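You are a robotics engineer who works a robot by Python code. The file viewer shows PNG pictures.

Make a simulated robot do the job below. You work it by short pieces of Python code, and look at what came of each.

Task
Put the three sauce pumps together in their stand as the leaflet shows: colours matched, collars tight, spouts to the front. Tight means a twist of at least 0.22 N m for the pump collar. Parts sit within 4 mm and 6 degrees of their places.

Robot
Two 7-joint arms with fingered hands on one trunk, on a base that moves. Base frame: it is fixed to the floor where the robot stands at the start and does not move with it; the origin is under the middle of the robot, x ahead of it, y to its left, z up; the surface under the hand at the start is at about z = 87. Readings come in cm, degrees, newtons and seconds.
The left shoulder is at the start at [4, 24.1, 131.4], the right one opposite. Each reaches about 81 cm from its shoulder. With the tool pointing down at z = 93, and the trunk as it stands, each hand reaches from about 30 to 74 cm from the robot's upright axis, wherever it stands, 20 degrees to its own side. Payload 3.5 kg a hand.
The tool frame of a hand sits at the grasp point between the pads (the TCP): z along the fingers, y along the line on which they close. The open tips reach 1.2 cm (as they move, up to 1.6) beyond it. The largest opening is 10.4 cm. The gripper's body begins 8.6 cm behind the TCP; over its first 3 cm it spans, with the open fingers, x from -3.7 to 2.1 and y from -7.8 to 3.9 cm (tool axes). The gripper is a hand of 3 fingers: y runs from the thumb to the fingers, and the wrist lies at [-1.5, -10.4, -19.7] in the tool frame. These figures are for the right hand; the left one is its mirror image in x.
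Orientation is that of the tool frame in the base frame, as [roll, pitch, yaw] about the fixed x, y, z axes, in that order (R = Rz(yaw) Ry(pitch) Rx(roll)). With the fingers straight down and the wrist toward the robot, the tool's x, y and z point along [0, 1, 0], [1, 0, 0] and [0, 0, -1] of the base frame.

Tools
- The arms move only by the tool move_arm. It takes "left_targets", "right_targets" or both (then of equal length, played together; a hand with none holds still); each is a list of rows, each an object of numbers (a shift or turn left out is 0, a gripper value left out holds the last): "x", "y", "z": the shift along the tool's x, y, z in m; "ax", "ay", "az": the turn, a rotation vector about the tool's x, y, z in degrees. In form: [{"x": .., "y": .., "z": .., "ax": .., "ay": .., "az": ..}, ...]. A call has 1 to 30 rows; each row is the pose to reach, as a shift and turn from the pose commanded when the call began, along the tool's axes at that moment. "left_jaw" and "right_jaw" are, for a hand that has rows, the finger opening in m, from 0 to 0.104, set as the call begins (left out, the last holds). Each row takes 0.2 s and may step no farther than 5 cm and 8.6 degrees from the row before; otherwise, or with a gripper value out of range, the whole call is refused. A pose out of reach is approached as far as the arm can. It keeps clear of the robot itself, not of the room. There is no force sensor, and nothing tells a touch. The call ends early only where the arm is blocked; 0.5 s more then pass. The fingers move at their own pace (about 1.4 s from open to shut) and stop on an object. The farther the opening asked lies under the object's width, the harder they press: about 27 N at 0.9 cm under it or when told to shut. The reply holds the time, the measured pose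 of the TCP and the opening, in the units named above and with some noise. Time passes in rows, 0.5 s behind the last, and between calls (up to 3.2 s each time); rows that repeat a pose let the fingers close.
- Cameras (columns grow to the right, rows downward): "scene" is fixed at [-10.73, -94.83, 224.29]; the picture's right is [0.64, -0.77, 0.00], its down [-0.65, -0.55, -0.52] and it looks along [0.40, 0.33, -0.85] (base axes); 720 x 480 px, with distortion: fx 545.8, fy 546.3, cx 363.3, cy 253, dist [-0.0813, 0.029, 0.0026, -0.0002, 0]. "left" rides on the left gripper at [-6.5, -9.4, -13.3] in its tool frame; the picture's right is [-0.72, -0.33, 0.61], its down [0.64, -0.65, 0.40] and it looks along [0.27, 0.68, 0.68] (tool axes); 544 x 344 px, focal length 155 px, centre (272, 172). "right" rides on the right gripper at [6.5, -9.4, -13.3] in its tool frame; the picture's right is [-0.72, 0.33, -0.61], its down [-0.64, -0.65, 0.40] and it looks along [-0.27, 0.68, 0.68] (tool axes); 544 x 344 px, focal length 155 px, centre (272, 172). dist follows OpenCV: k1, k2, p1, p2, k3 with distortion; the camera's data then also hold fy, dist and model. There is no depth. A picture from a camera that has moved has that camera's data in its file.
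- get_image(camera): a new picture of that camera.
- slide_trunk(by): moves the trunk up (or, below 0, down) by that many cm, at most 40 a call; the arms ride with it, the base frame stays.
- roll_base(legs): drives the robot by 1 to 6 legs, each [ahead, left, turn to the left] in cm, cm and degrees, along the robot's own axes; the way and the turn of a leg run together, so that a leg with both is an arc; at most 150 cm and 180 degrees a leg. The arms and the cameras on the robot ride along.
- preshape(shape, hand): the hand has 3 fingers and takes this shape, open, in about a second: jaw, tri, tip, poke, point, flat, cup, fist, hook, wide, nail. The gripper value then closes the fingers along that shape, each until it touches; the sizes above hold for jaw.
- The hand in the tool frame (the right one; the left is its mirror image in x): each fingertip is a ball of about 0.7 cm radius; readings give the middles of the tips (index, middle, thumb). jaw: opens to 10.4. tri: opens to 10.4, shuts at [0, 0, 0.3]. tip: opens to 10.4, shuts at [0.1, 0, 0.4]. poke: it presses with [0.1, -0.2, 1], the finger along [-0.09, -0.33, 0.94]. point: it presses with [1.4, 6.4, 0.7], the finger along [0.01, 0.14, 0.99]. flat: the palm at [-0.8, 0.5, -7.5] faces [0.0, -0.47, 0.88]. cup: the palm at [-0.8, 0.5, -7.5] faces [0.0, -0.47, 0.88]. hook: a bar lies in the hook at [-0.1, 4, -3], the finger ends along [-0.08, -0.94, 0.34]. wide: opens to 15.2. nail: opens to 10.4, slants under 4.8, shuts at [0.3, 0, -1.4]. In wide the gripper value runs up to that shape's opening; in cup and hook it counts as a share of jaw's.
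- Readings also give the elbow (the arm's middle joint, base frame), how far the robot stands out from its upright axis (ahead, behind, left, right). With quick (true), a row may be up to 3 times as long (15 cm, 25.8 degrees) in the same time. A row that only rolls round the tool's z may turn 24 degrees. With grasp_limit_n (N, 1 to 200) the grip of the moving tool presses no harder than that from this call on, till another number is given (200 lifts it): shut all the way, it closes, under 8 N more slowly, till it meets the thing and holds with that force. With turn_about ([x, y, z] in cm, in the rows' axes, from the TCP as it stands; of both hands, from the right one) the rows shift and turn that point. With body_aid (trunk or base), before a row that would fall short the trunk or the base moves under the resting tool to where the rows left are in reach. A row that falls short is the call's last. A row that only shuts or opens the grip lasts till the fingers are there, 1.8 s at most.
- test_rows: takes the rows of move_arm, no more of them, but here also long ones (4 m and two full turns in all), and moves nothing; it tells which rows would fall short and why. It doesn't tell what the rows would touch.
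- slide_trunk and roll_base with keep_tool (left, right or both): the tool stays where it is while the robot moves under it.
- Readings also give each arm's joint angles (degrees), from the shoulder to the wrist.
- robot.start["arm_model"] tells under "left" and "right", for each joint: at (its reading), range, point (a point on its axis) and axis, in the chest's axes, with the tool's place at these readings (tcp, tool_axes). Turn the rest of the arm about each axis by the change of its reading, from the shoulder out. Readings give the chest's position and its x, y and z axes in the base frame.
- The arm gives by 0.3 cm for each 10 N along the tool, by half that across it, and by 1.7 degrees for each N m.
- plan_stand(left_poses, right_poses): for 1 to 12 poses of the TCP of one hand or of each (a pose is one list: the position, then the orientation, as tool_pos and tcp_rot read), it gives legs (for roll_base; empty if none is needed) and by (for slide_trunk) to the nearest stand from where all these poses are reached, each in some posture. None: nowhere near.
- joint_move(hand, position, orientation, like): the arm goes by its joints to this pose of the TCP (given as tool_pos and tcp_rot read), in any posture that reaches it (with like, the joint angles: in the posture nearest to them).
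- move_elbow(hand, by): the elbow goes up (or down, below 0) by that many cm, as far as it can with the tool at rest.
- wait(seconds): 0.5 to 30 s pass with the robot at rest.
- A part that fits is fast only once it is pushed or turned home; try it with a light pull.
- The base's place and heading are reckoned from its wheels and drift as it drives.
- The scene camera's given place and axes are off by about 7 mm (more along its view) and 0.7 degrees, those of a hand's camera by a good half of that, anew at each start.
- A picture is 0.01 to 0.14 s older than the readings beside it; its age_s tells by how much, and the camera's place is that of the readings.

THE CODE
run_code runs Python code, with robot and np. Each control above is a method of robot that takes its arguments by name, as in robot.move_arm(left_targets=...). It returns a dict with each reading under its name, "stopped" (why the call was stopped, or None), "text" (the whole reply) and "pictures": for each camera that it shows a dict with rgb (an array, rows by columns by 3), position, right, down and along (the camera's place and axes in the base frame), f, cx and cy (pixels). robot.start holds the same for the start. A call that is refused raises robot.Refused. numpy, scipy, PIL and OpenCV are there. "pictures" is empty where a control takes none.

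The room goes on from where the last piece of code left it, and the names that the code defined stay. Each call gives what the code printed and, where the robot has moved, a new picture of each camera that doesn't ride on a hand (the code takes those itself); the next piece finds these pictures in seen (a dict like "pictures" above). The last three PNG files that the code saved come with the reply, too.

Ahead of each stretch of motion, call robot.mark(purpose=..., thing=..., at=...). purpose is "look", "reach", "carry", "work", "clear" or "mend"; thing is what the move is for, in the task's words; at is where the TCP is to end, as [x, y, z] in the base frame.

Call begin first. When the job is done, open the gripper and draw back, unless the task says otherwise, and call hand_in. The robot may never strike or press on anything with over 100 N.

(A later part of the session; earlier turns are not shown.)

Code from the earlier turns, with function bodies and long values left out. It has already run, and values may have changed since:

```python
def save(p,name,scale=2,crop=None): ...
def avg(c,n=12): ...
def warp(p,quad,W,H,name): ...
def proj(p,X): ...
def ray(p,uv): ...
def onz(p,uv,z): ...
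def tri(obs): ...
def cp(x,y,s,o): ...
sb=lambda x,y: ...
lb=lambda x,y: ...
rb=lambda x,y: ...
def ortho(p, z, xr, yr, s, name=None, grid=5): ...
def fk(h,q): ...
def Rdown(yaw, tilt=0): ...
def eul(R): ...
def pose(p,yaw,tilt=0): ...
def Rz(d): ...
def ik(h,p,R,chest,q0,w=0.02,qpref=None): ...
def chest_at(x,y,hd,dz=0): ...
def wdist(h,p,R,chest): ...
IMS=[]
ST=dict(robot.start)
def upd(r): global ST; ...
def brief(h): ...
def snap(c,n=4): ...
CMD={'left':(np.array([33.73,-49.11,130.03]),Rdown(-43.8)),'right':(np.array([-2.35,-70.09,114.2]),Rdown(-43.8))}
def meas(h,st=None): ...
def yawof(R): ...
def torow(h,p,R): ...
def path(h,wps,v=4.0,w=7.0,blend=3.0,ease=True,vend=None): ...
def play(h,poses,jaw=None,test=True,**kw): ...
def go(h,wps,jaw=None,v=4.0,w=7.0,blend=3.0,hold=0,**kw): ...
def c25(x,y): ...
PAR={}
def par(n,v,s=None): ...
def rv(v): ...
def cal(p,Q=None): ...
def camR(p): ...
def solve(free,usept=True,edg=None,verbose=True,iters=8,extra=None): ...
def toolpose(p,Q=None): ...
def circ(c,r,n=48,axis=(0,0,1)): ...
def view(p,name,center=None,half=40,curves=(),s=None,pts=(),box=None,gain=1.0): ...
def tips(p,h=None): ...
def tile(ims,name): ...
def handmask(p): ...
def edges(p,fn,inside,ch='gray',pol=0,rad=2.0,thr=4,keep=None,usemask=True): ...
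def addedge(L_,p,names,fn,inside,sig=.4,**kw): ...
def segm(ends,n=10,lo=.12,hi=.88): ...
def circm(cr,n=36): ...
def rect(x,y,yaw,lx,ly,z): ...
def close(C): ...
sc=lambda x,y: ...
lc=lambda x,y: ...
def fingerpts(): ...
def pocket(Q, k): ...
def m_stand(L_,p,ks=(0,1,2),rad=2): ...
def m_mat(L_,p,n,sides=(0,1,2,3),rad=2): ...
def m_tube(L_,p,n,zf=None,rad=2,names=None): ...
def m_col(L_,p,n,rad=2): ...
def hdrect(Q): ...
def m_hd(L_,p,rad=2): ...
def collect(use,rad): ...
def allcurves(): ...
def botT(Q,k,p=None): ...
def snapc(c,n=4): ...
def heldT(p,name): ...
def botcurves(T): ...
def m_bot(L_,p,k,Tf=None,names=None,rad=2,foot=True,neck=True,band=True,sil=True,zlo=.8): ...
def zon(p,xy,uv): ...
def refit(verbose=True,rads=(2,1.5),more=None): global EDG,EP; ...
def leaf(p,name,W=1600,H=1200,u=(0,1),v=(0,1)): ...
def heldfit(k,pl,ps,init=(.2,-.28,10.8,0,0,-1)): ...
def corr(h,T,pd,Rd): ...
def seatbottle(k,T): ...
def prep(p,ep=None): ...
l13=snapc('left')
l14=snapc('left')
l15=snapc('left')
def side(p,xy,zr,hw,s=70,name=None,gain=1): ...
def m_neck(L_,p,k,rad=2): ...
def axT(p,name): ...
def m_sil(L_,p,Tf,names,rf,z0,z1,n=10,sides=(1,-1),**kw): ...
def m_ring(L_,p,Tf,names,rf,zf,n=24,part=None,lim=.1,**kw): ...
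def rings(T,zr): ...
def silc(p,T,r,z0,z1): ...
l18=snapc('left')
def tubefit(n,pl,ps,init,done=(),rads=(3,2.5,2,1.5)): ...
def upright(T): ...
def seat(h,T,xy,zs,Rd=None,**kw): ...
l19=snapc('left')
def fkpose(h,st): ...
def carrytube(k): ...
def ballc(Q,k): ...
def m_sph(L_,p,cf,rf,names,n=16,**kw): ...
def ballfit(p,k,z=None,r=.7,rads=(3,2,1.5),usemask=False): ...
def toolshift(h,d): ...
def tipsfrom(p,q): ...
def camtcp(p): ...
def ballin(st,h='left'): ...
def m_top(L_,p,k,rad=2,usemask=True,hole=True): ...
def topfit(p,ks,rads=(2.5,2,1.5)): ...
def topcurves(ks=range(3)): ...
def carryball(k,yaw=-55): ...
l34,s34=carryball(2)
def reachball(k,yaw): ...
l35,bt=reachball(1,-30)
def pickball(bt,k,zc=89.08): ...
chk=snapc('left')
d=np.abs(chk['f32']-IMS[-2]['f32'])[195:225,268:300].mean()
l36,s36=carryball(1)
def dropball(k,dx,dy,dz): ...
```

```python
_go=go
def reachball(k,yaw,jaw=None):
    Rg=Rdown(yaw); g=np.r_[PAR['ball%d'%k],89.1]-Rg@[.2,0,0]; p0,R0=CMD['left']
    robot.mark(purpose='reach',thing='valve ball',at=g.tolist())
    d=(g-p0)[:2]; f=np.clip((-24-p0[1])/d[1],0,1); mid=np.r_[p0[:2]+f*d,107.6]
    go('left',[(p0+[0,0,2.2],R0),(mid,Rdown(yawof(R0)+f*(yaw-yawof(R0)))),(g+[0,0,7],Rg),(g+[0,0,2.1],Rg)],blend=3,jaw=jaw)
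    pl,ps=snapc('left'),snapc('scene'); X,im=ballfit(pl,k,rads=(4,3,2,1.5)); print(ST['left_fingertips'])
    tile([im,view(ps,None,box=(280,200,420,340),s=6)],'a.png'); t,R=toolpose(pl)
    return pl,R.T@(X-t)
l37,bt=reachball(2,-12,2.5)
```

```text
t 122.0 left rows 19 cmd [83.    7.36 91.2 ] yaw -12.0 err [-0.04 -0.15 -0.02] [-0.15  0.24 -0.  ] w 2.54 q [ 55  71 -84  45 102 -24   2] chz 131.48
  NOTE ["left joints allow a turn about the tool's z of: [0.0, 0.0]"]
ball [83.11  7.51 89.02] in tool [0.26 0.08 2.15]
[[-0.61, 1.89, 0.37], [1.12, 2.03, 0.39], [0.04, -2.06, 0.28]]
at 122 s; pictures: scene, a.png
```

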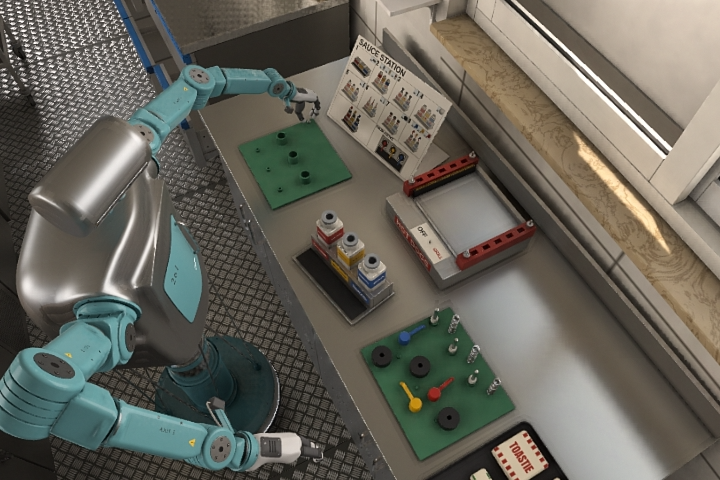

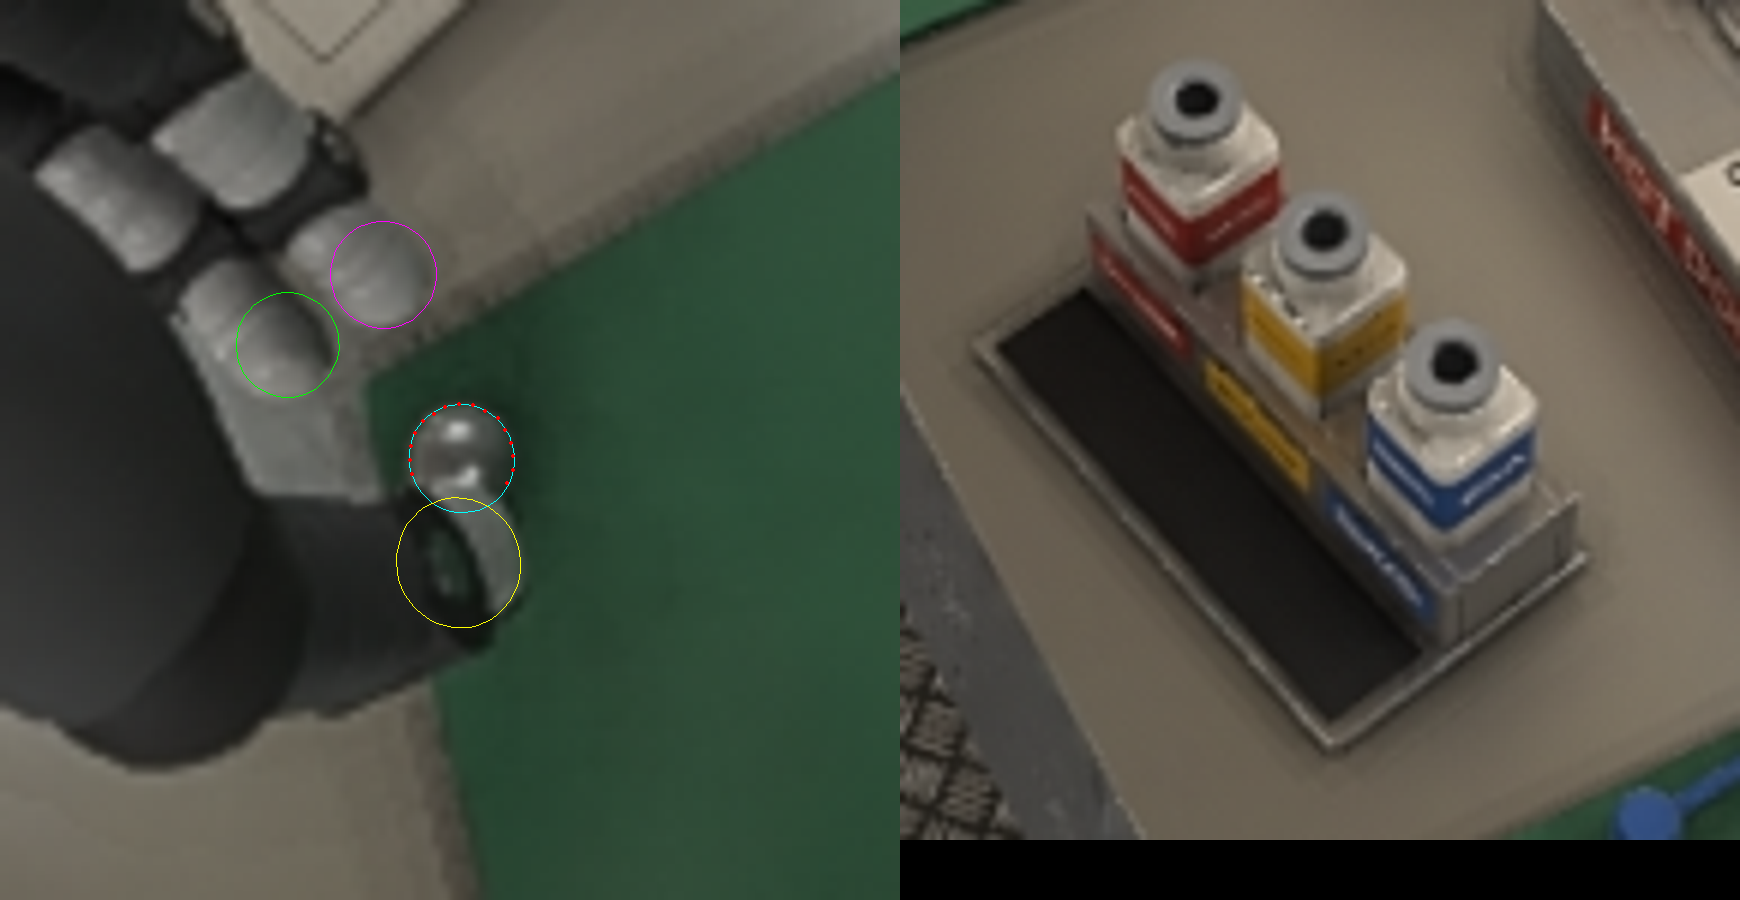

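```python
pickball(bt,0,89.03)
```

```text
t 122.8 left rows 3 cmd [83.1   7.33 89.03] yaw -12.0 err [ 0.04 -0.02  0.1 ] [-0.36 -0.23  0.1 ] w 2.55 q [ 52  67 -80  38 108 -23  -5] chz 131.38
  NOTE ["left joints allow a turn about the tool's z of: [0.0, 0.0]"]
[83.06  7.22 89.  ] [83.16  7.23 89.14]
t 123.5 left rows 1 cmd [83.1   7.33 89.03] yaw -12.0 err [0.09 0.08 0.15] [-0.24 -0.15  0.1 ] w 1.52 q [ 52  67 -80  38 108 -23  -5] chz 131.37
  NOTE ["left joints allow a turn about the tool's z of: [0.0, 0.0]"]
[[-0.57, 1.1, 0.41], [1.08, 1.15, 0.41], [-0.07, -1.44, 0.25]]
t 124.6 left rows 3 cmd [83.1   7.33 91.03] yaw -12.0 err [-0.06 -0.   -0.03] [-0.2   0.04  0.  ] w 0.0 q [ 54  71 -82  44 102 -24   2] chz 131.33
  NOTE ["left joints allow a turn about the tool's z of: [0.0, 0.0]"]
[[-0.62, 0.55, 0.53], [1.18, 0.39, 0.41], [-0.04, -1.02, 0.25]] (array([ 0.24, -0.03]), np.float64(1.0316467478891767))
at 125 s; pictures: scene, a.png
```

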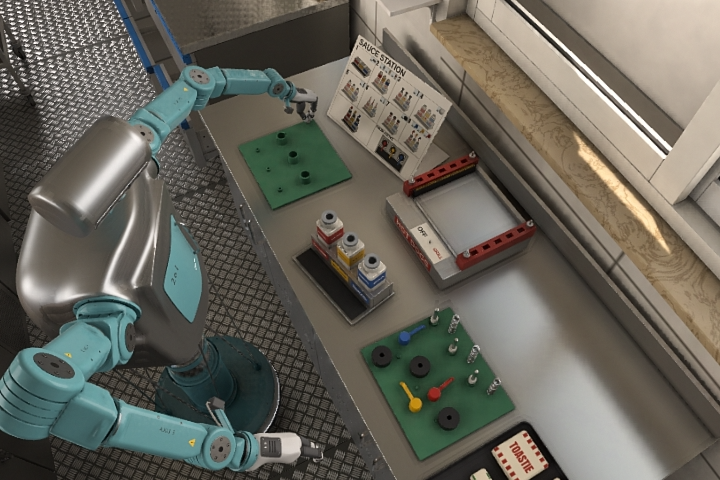

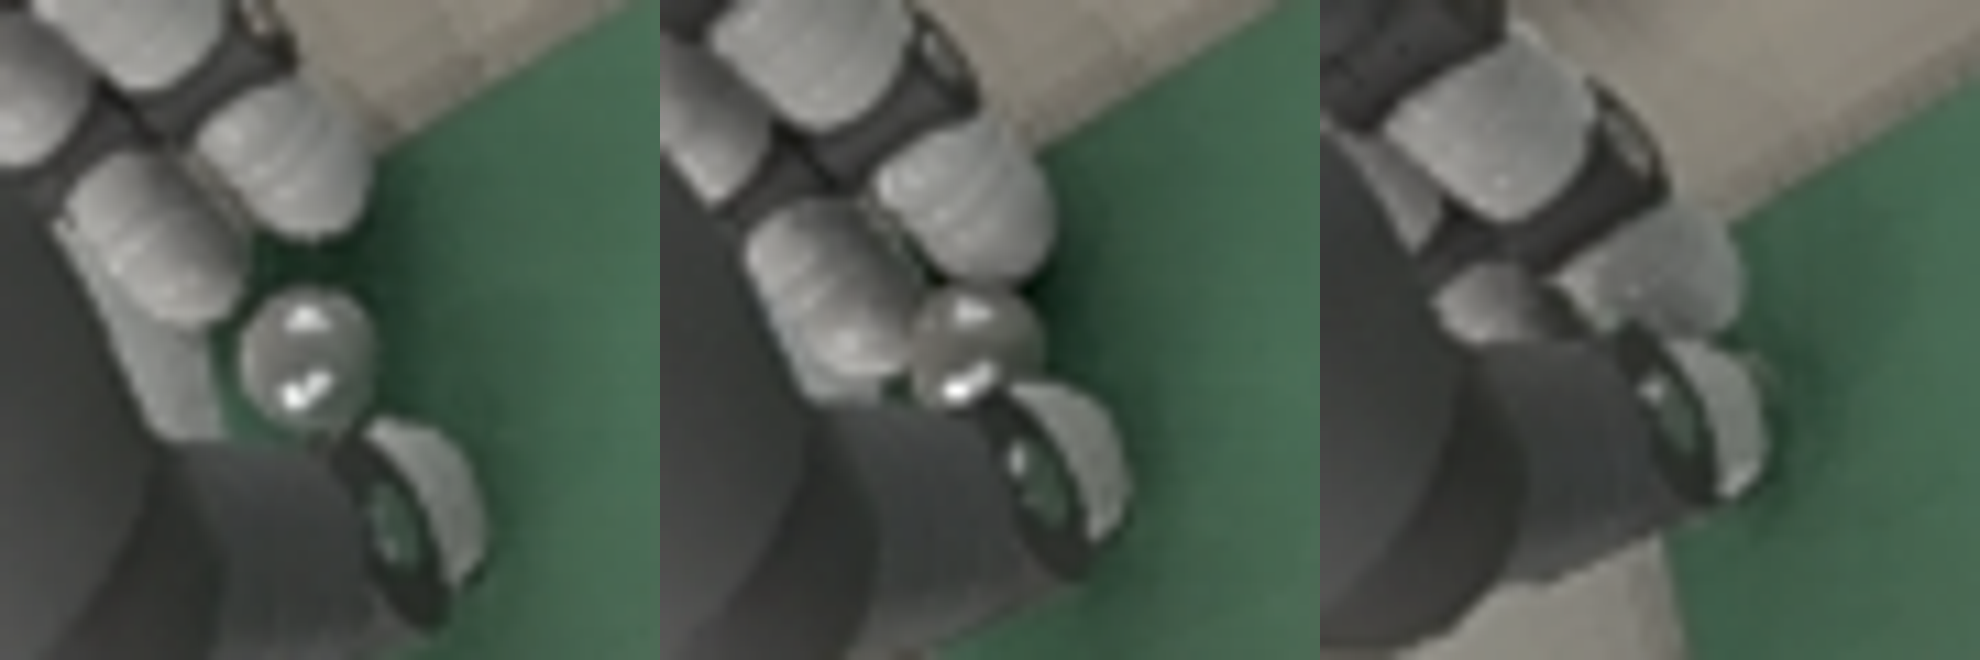

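```python
lc=snapc('left'); sc_=snapc('scene',8); X=ballc(PAR,2)
tile([view(lc,None,box=(250,175,320,245),s=13,gain=1.4,curves=[circ(X,.7,axis=X-cal(lc)['position'])]),view(sc_,None,center=X,half=22,s=20,gain=1.3,curves=[circ(X,.7,axis=X-cal(sc_)['position'])])],'a.png')
```

```text
at 125 s; pictures: a.png
```

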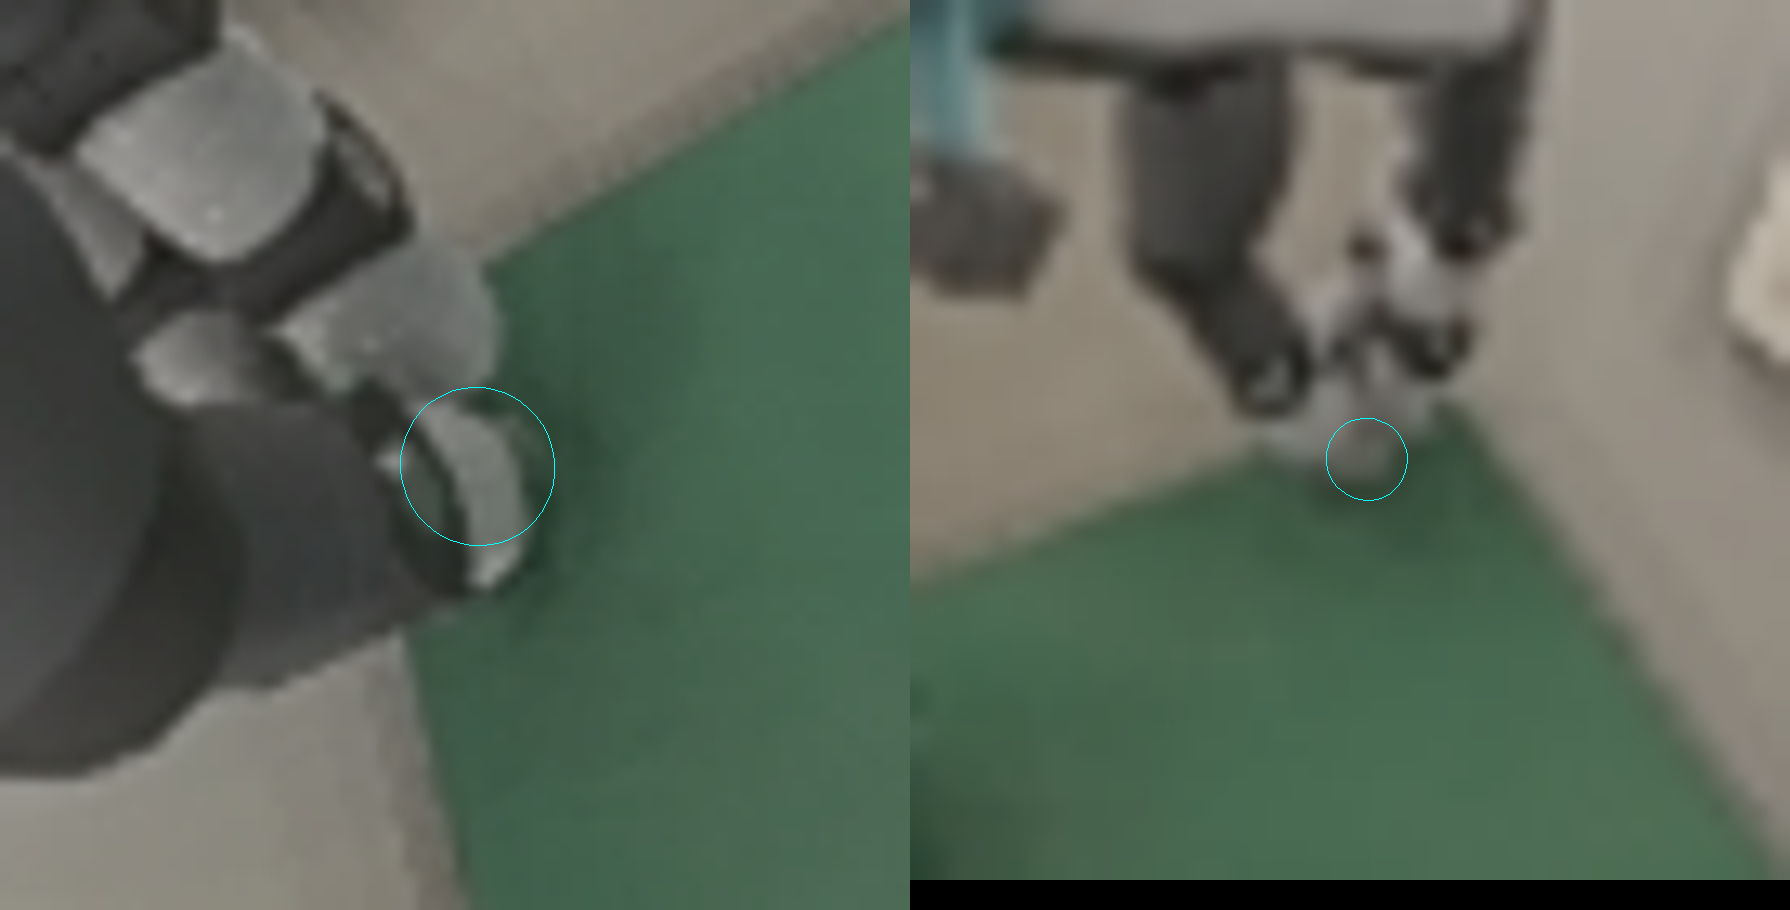

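```python
robot.mark(purpose='mend',thing='valve ball',at=[83.1,7.3,89.05])
go('left',[CMD['left']],jaw=2.6)
l38=snapc('left'); X,im=ballfit(l38,2,rads=(4,3,2,1.5)); im.save('a.png'); t,R=toolpose(l38); bt=R.T@(X-t); print(ST['left_fingertips'])
```

```text
t 125.5 left rows 1 cmd [83.1   7.33 91.03] yaw -12.0 err [-0.06 -0.03 -0.04] [-0.17  0.14 -0.  ] w 2.47 q [ 54  71 -82  44 102 -24   2] chz 131.33
  NOTE ["left joints allow a turn about the tool's z of: [0.0, 0.0]"]
ball [82.77  7.65 89.02] in tool [ 0.28 -0.3   1.91]
[[-0.57, 2.01, 0.41], [1.05, 2.02, 0.39], [0.05, -2.04, 0.26]]
at 126 s; pictures: scene, a.png
```

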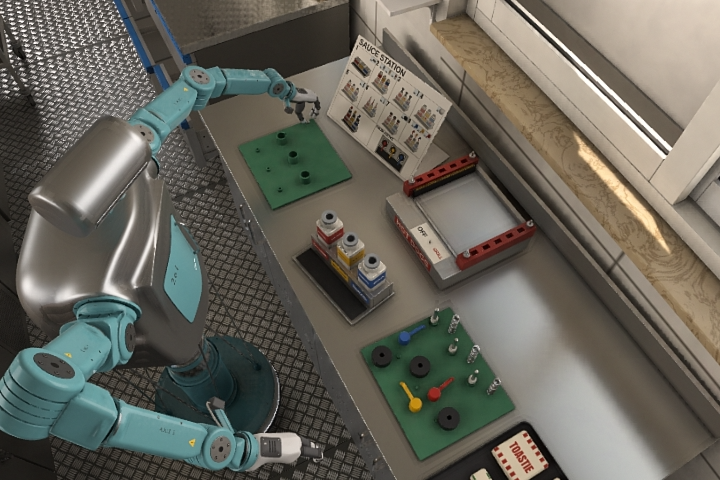

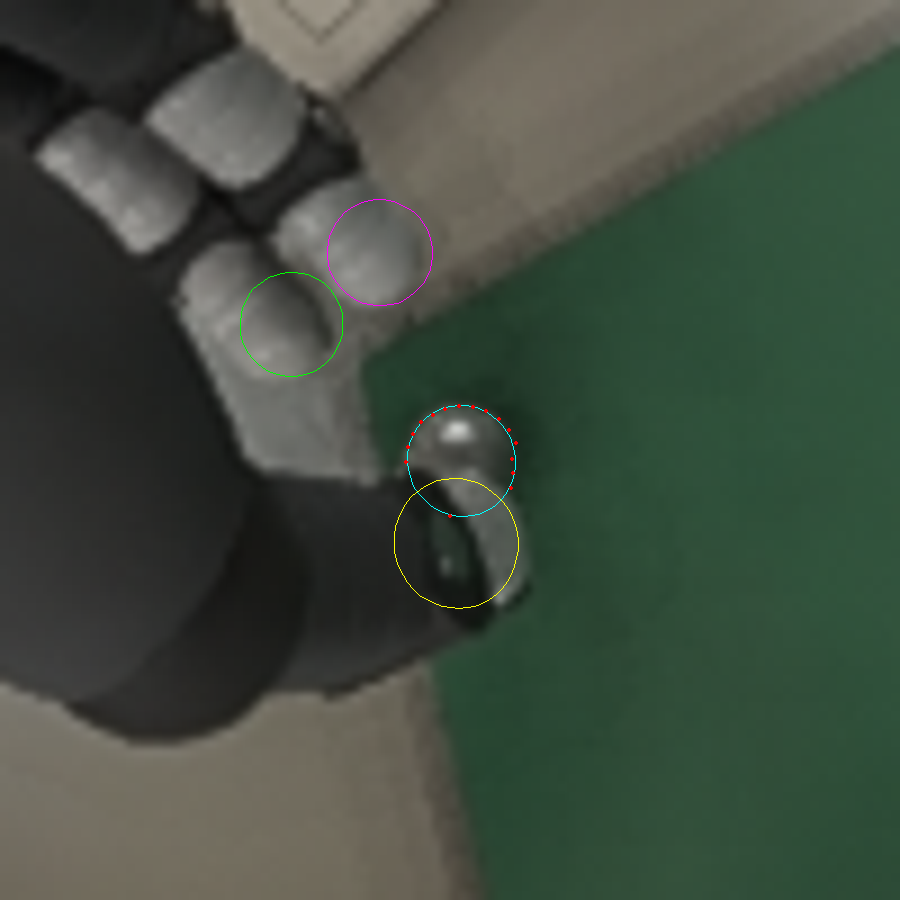

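```python
p0,R0=CMD['left']; p1=p0+R0@[bt[0]-.27,bt[1]+.12,0]
play('left',[(np.r_[p1[:2],z],R0) for z in(90.1,89.35,89.03)])
la=snapc('left'); print(camtcp(la),fkpose('left',ST)[0])
play('left',[CMD['left']]*4,jaw=0,grasp_limit_n=5); print(ST['left_fingertips'],ballin(ST))
lb=snapc('left')
tile([view(p,None,box=(250,175,310,235),s=11,gain=1.4) for p in(la,lb)],'a.png')
```

```text
t 126.4 left rows 3 cmd [82.92  7.38 89.03] yaw -12.0 err [-0.    0.08  0.18] [-0.2   0.04  0.1 ] w 2.49 q [ 51  68 -80  39 107 -23  -4] chz 131.39
  NOTE ["left joints allow a turn about the tool's z of: [0.0, 0.0]"]
[82.84  7.37 89.22] [82.95  7.47 89.2 ]
t 128.0 left rows 4 cmd [82.92  7.38 89.03] yaw -12.0 err [0.02 0.1  0.17] [-0.17  0.14  0.1 ] w 0.59 q [ 51  68 -80  40 106 -23  -4] chz 131.38
  NOTE ["left joints allow a turn about the tool's z of: [0.0, 0.0]"]
[[-0.6, 0.73, 0.36], [1.1, 0.9, 0.42], [0.03, -1.15, 0.29]] (array([ 0.33, -0.  ]), np.float64(1.1857614300036177))
at 128 s; pictures: scene, a.png
```

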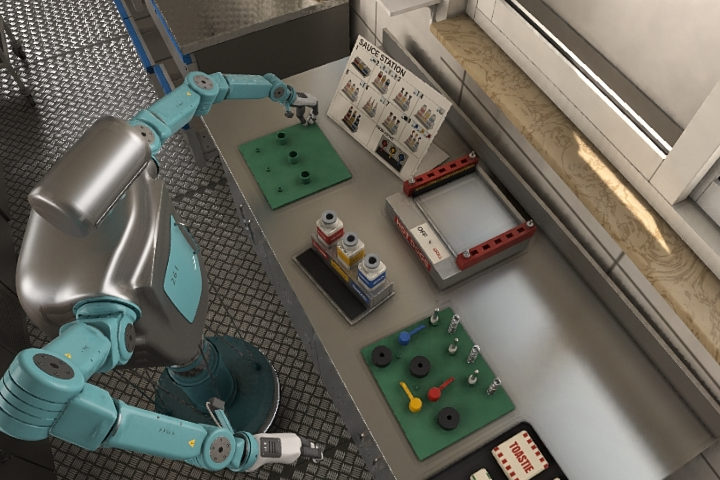

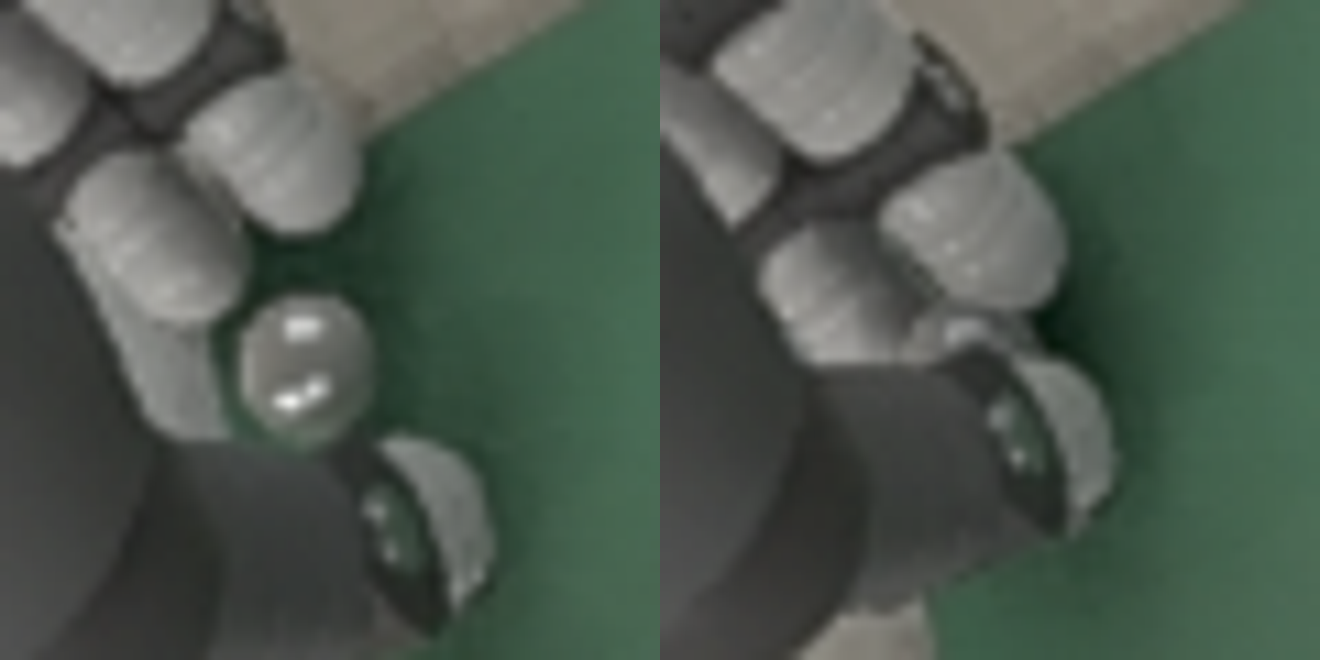

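```python
robot.mark(purpose='carry',thing='valve ball',at=[*PAR['top0'].tolist(),105.5])
play('left',[toolshift('left',[0,0,-z]) for z in(.35,1.1,2.0)]); print(ST['left_fingertips'],ballin(ST))
lc=snapc('left'); sc_=snapc('scene',8); X=ballc(PAR,2)
tile([view(lc,None,box=(250,175,320,245),s=13,gain=1.4),view(sc_,None,center=X,half=22,s=20,gain=1.3,curves=[circ(X,.7,axis=X-cal(sc_)['position'])])],'a.png')
```

```text
t 129.0 left rows 3 cmd [82.92  7.38 91.03] yaw -12.0 err [ 0.01  0.   -0.12] [-0.1   0.02 -0.  ] w 0.43 q [ 54  71 -82  45 101 -24   3] chz 131.4
  NOTE ["left joints allow a turn about the tool's z of: [0.0, 0.0]"]
[[-0.58, 0.97, 0.36], [1.07, 1.03, 0.36], [-0.14, -1.23, 0.35]] (array([ 0.28, -0.  ]), np.float64(1.298570135334273))
at 129 s; pictures: scene, a.png
```

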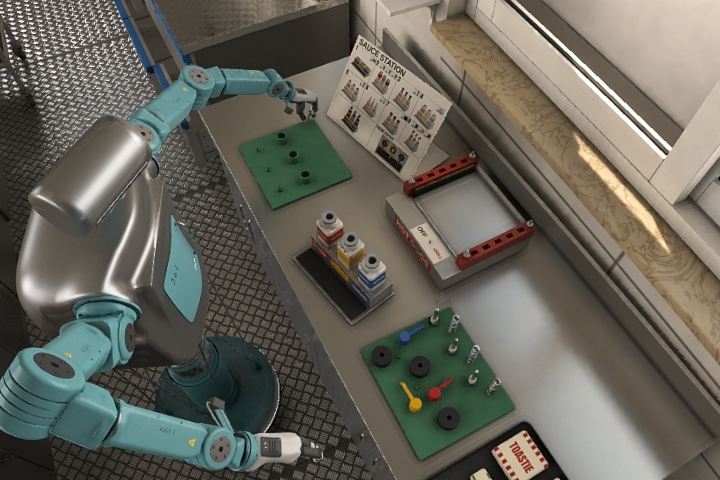

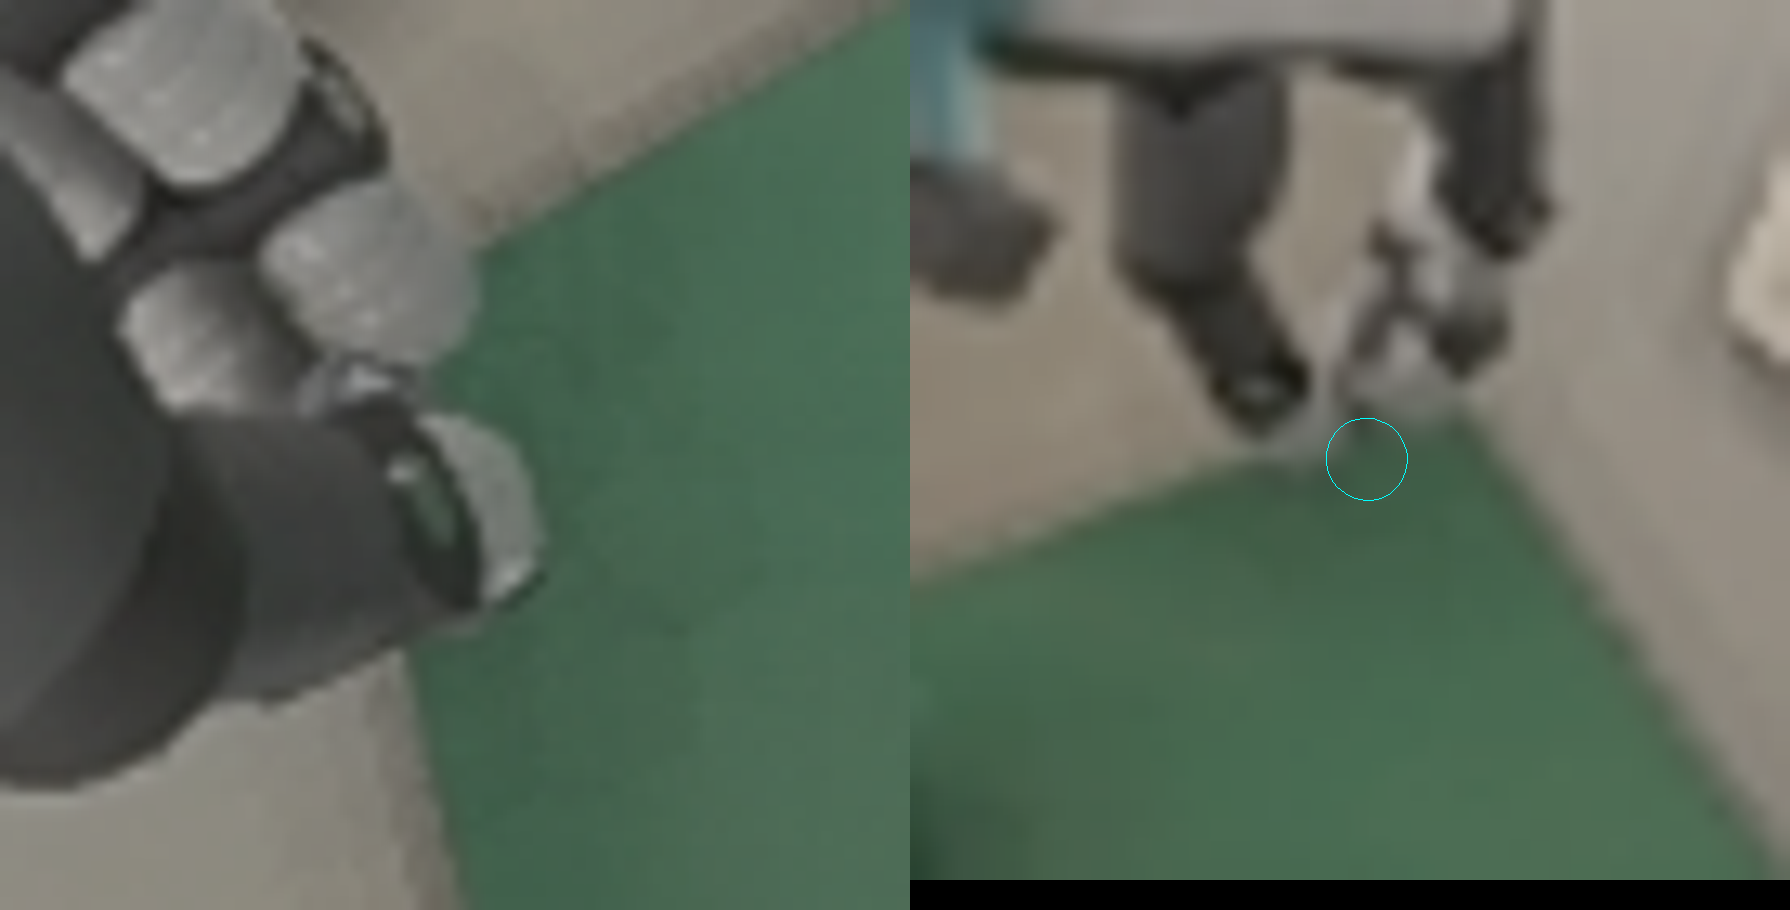

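```python
chk=snapc('left'); d=np.abs(chk['f32']-lc['f32'])[195:225,268:300].mean(); print('change since',d)
assert d<4
l39,s39=carryball(0,-45)
```

```text
change since 0.49835069444444446
t 133.7 left rows 21 cmd [ 50.39 -33.23 107.3 ] yaw -45.0 err [ 0.01  0.06 -0.01] [-0.    0.14  0.3 ] w 0.46 q [ 78  50 -81 120  46 -79  70] chz 131.68
  NOTE ["left joints allow a turn about the tool's z of: [210.0, -120.0]"]
[[-0.58, 0.97, 0.36], [1.14, 0.93, 0.35], [-0.14, -1.08, 0.29]] (array([0.26, 0.08]), np.float64(1.2250599839717191))
mouth in tool [ 0.27 -0.28  3.07] [ 0.01 -0.11 -0.06  0.06  0.02 -0.07]
at 134 s; pictures: scene, a.png
```

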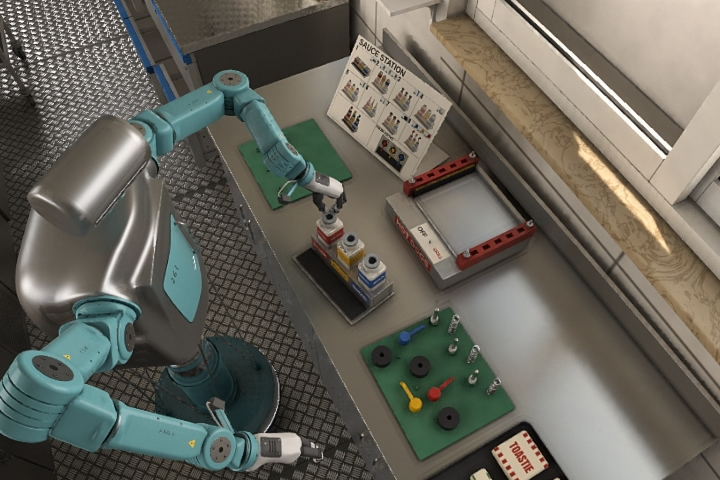

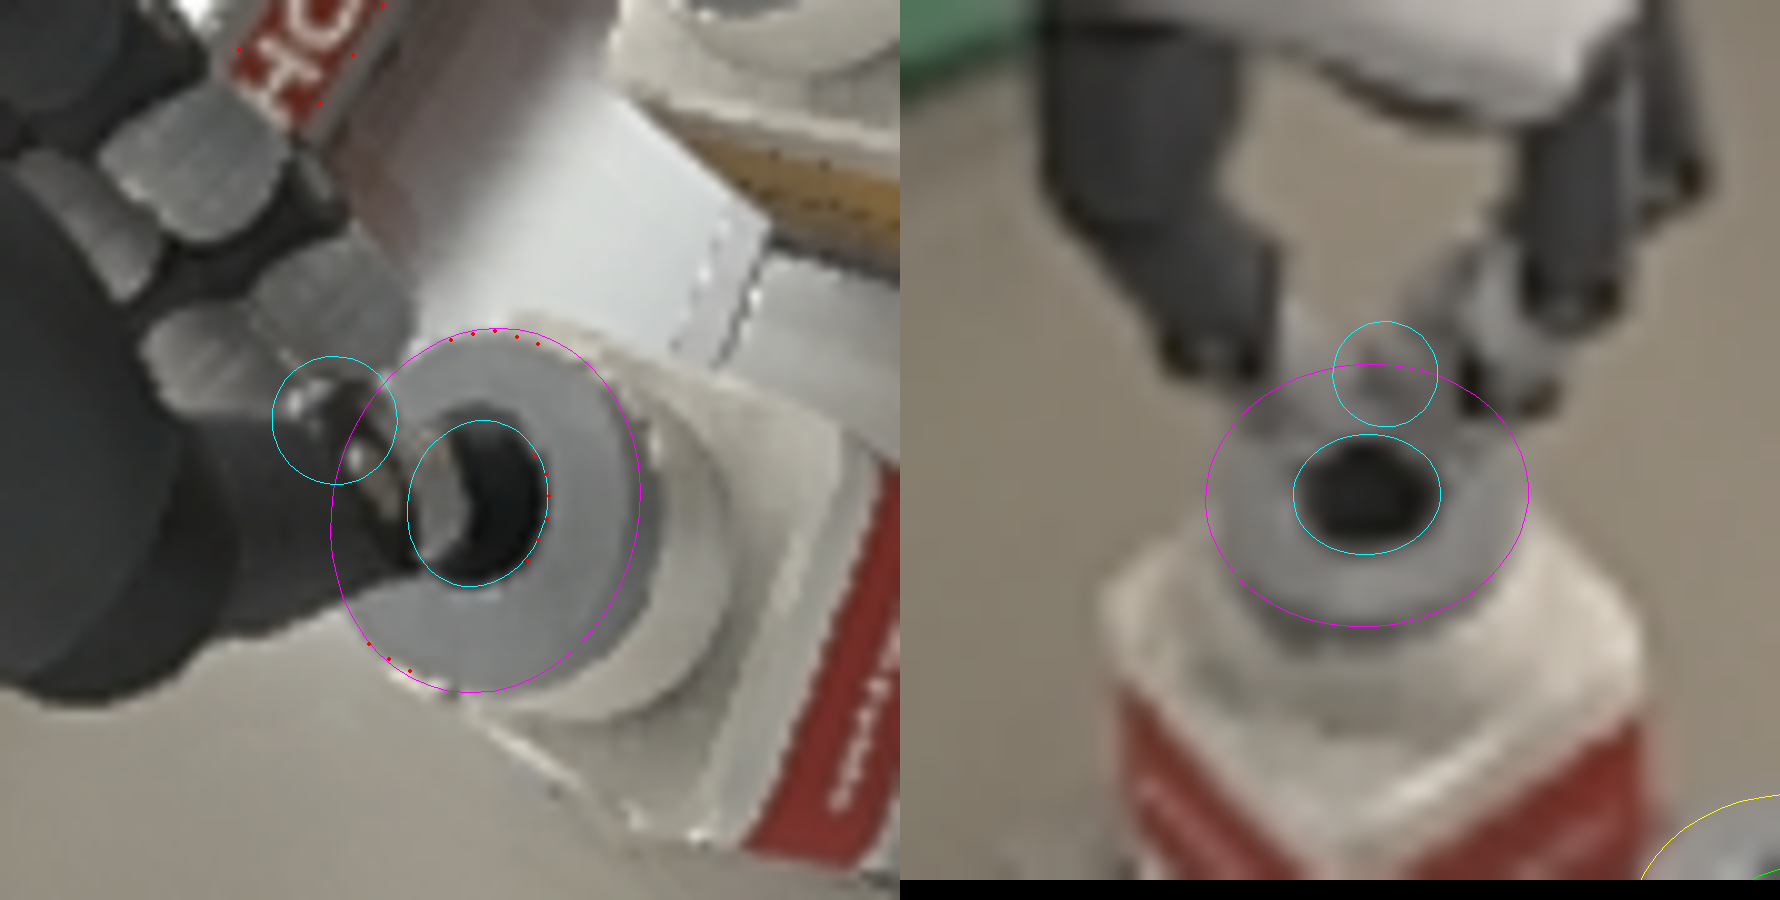

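```python
dropball(0,0,-.24,1.85)
l40=snapc('left')
for p in (l13,l14,l15,l18,l19,l34,l36):
    E=[]; m_mat(E,p,'matR'); m_hd(E,p)
    for k in range(3): m_col(E,p,'col%d'%k)
    solve(['im%d'%p['id']],usept=False,edg=E,verbose=False)
view(l34,'b.png',box=(270,0,544,200),s=6); view(l13,'c.png',box=(330,0,544,220),s=6)
```

```text
t 134.5 left rows 2 cmd [ 50.22 -33.06 105.45] yaw -45.0 err [ 0.04 -0.01 -0.02] [ 0.    0.14 -0.2 ] w 0.55 q [ 76  50 -82 119  43 -77  71] chz 131.68
  NOTE ["left joints allow a turn about the tool's z of: [210.0, -110.0]"]
t 135.8 left rows 1 cmd [ 50.22 -33.06 105.45] yaw -45.0 err [ 0.01  0.   -0.01] [ 0.    0.14 -0.2 ] w 2.85 q [ 76  50 -82 120  43 -77  71] chz 131.68
  NOTE ["left joints allow a turn about the tool's z of: [210.0, -110.0]"]
b.png box (270, 0, 544, 200) s 6
c.png box (330, 0, 544, 220) s 6
at 136 s; pictures: scene, a.png, b.png, c.png
```

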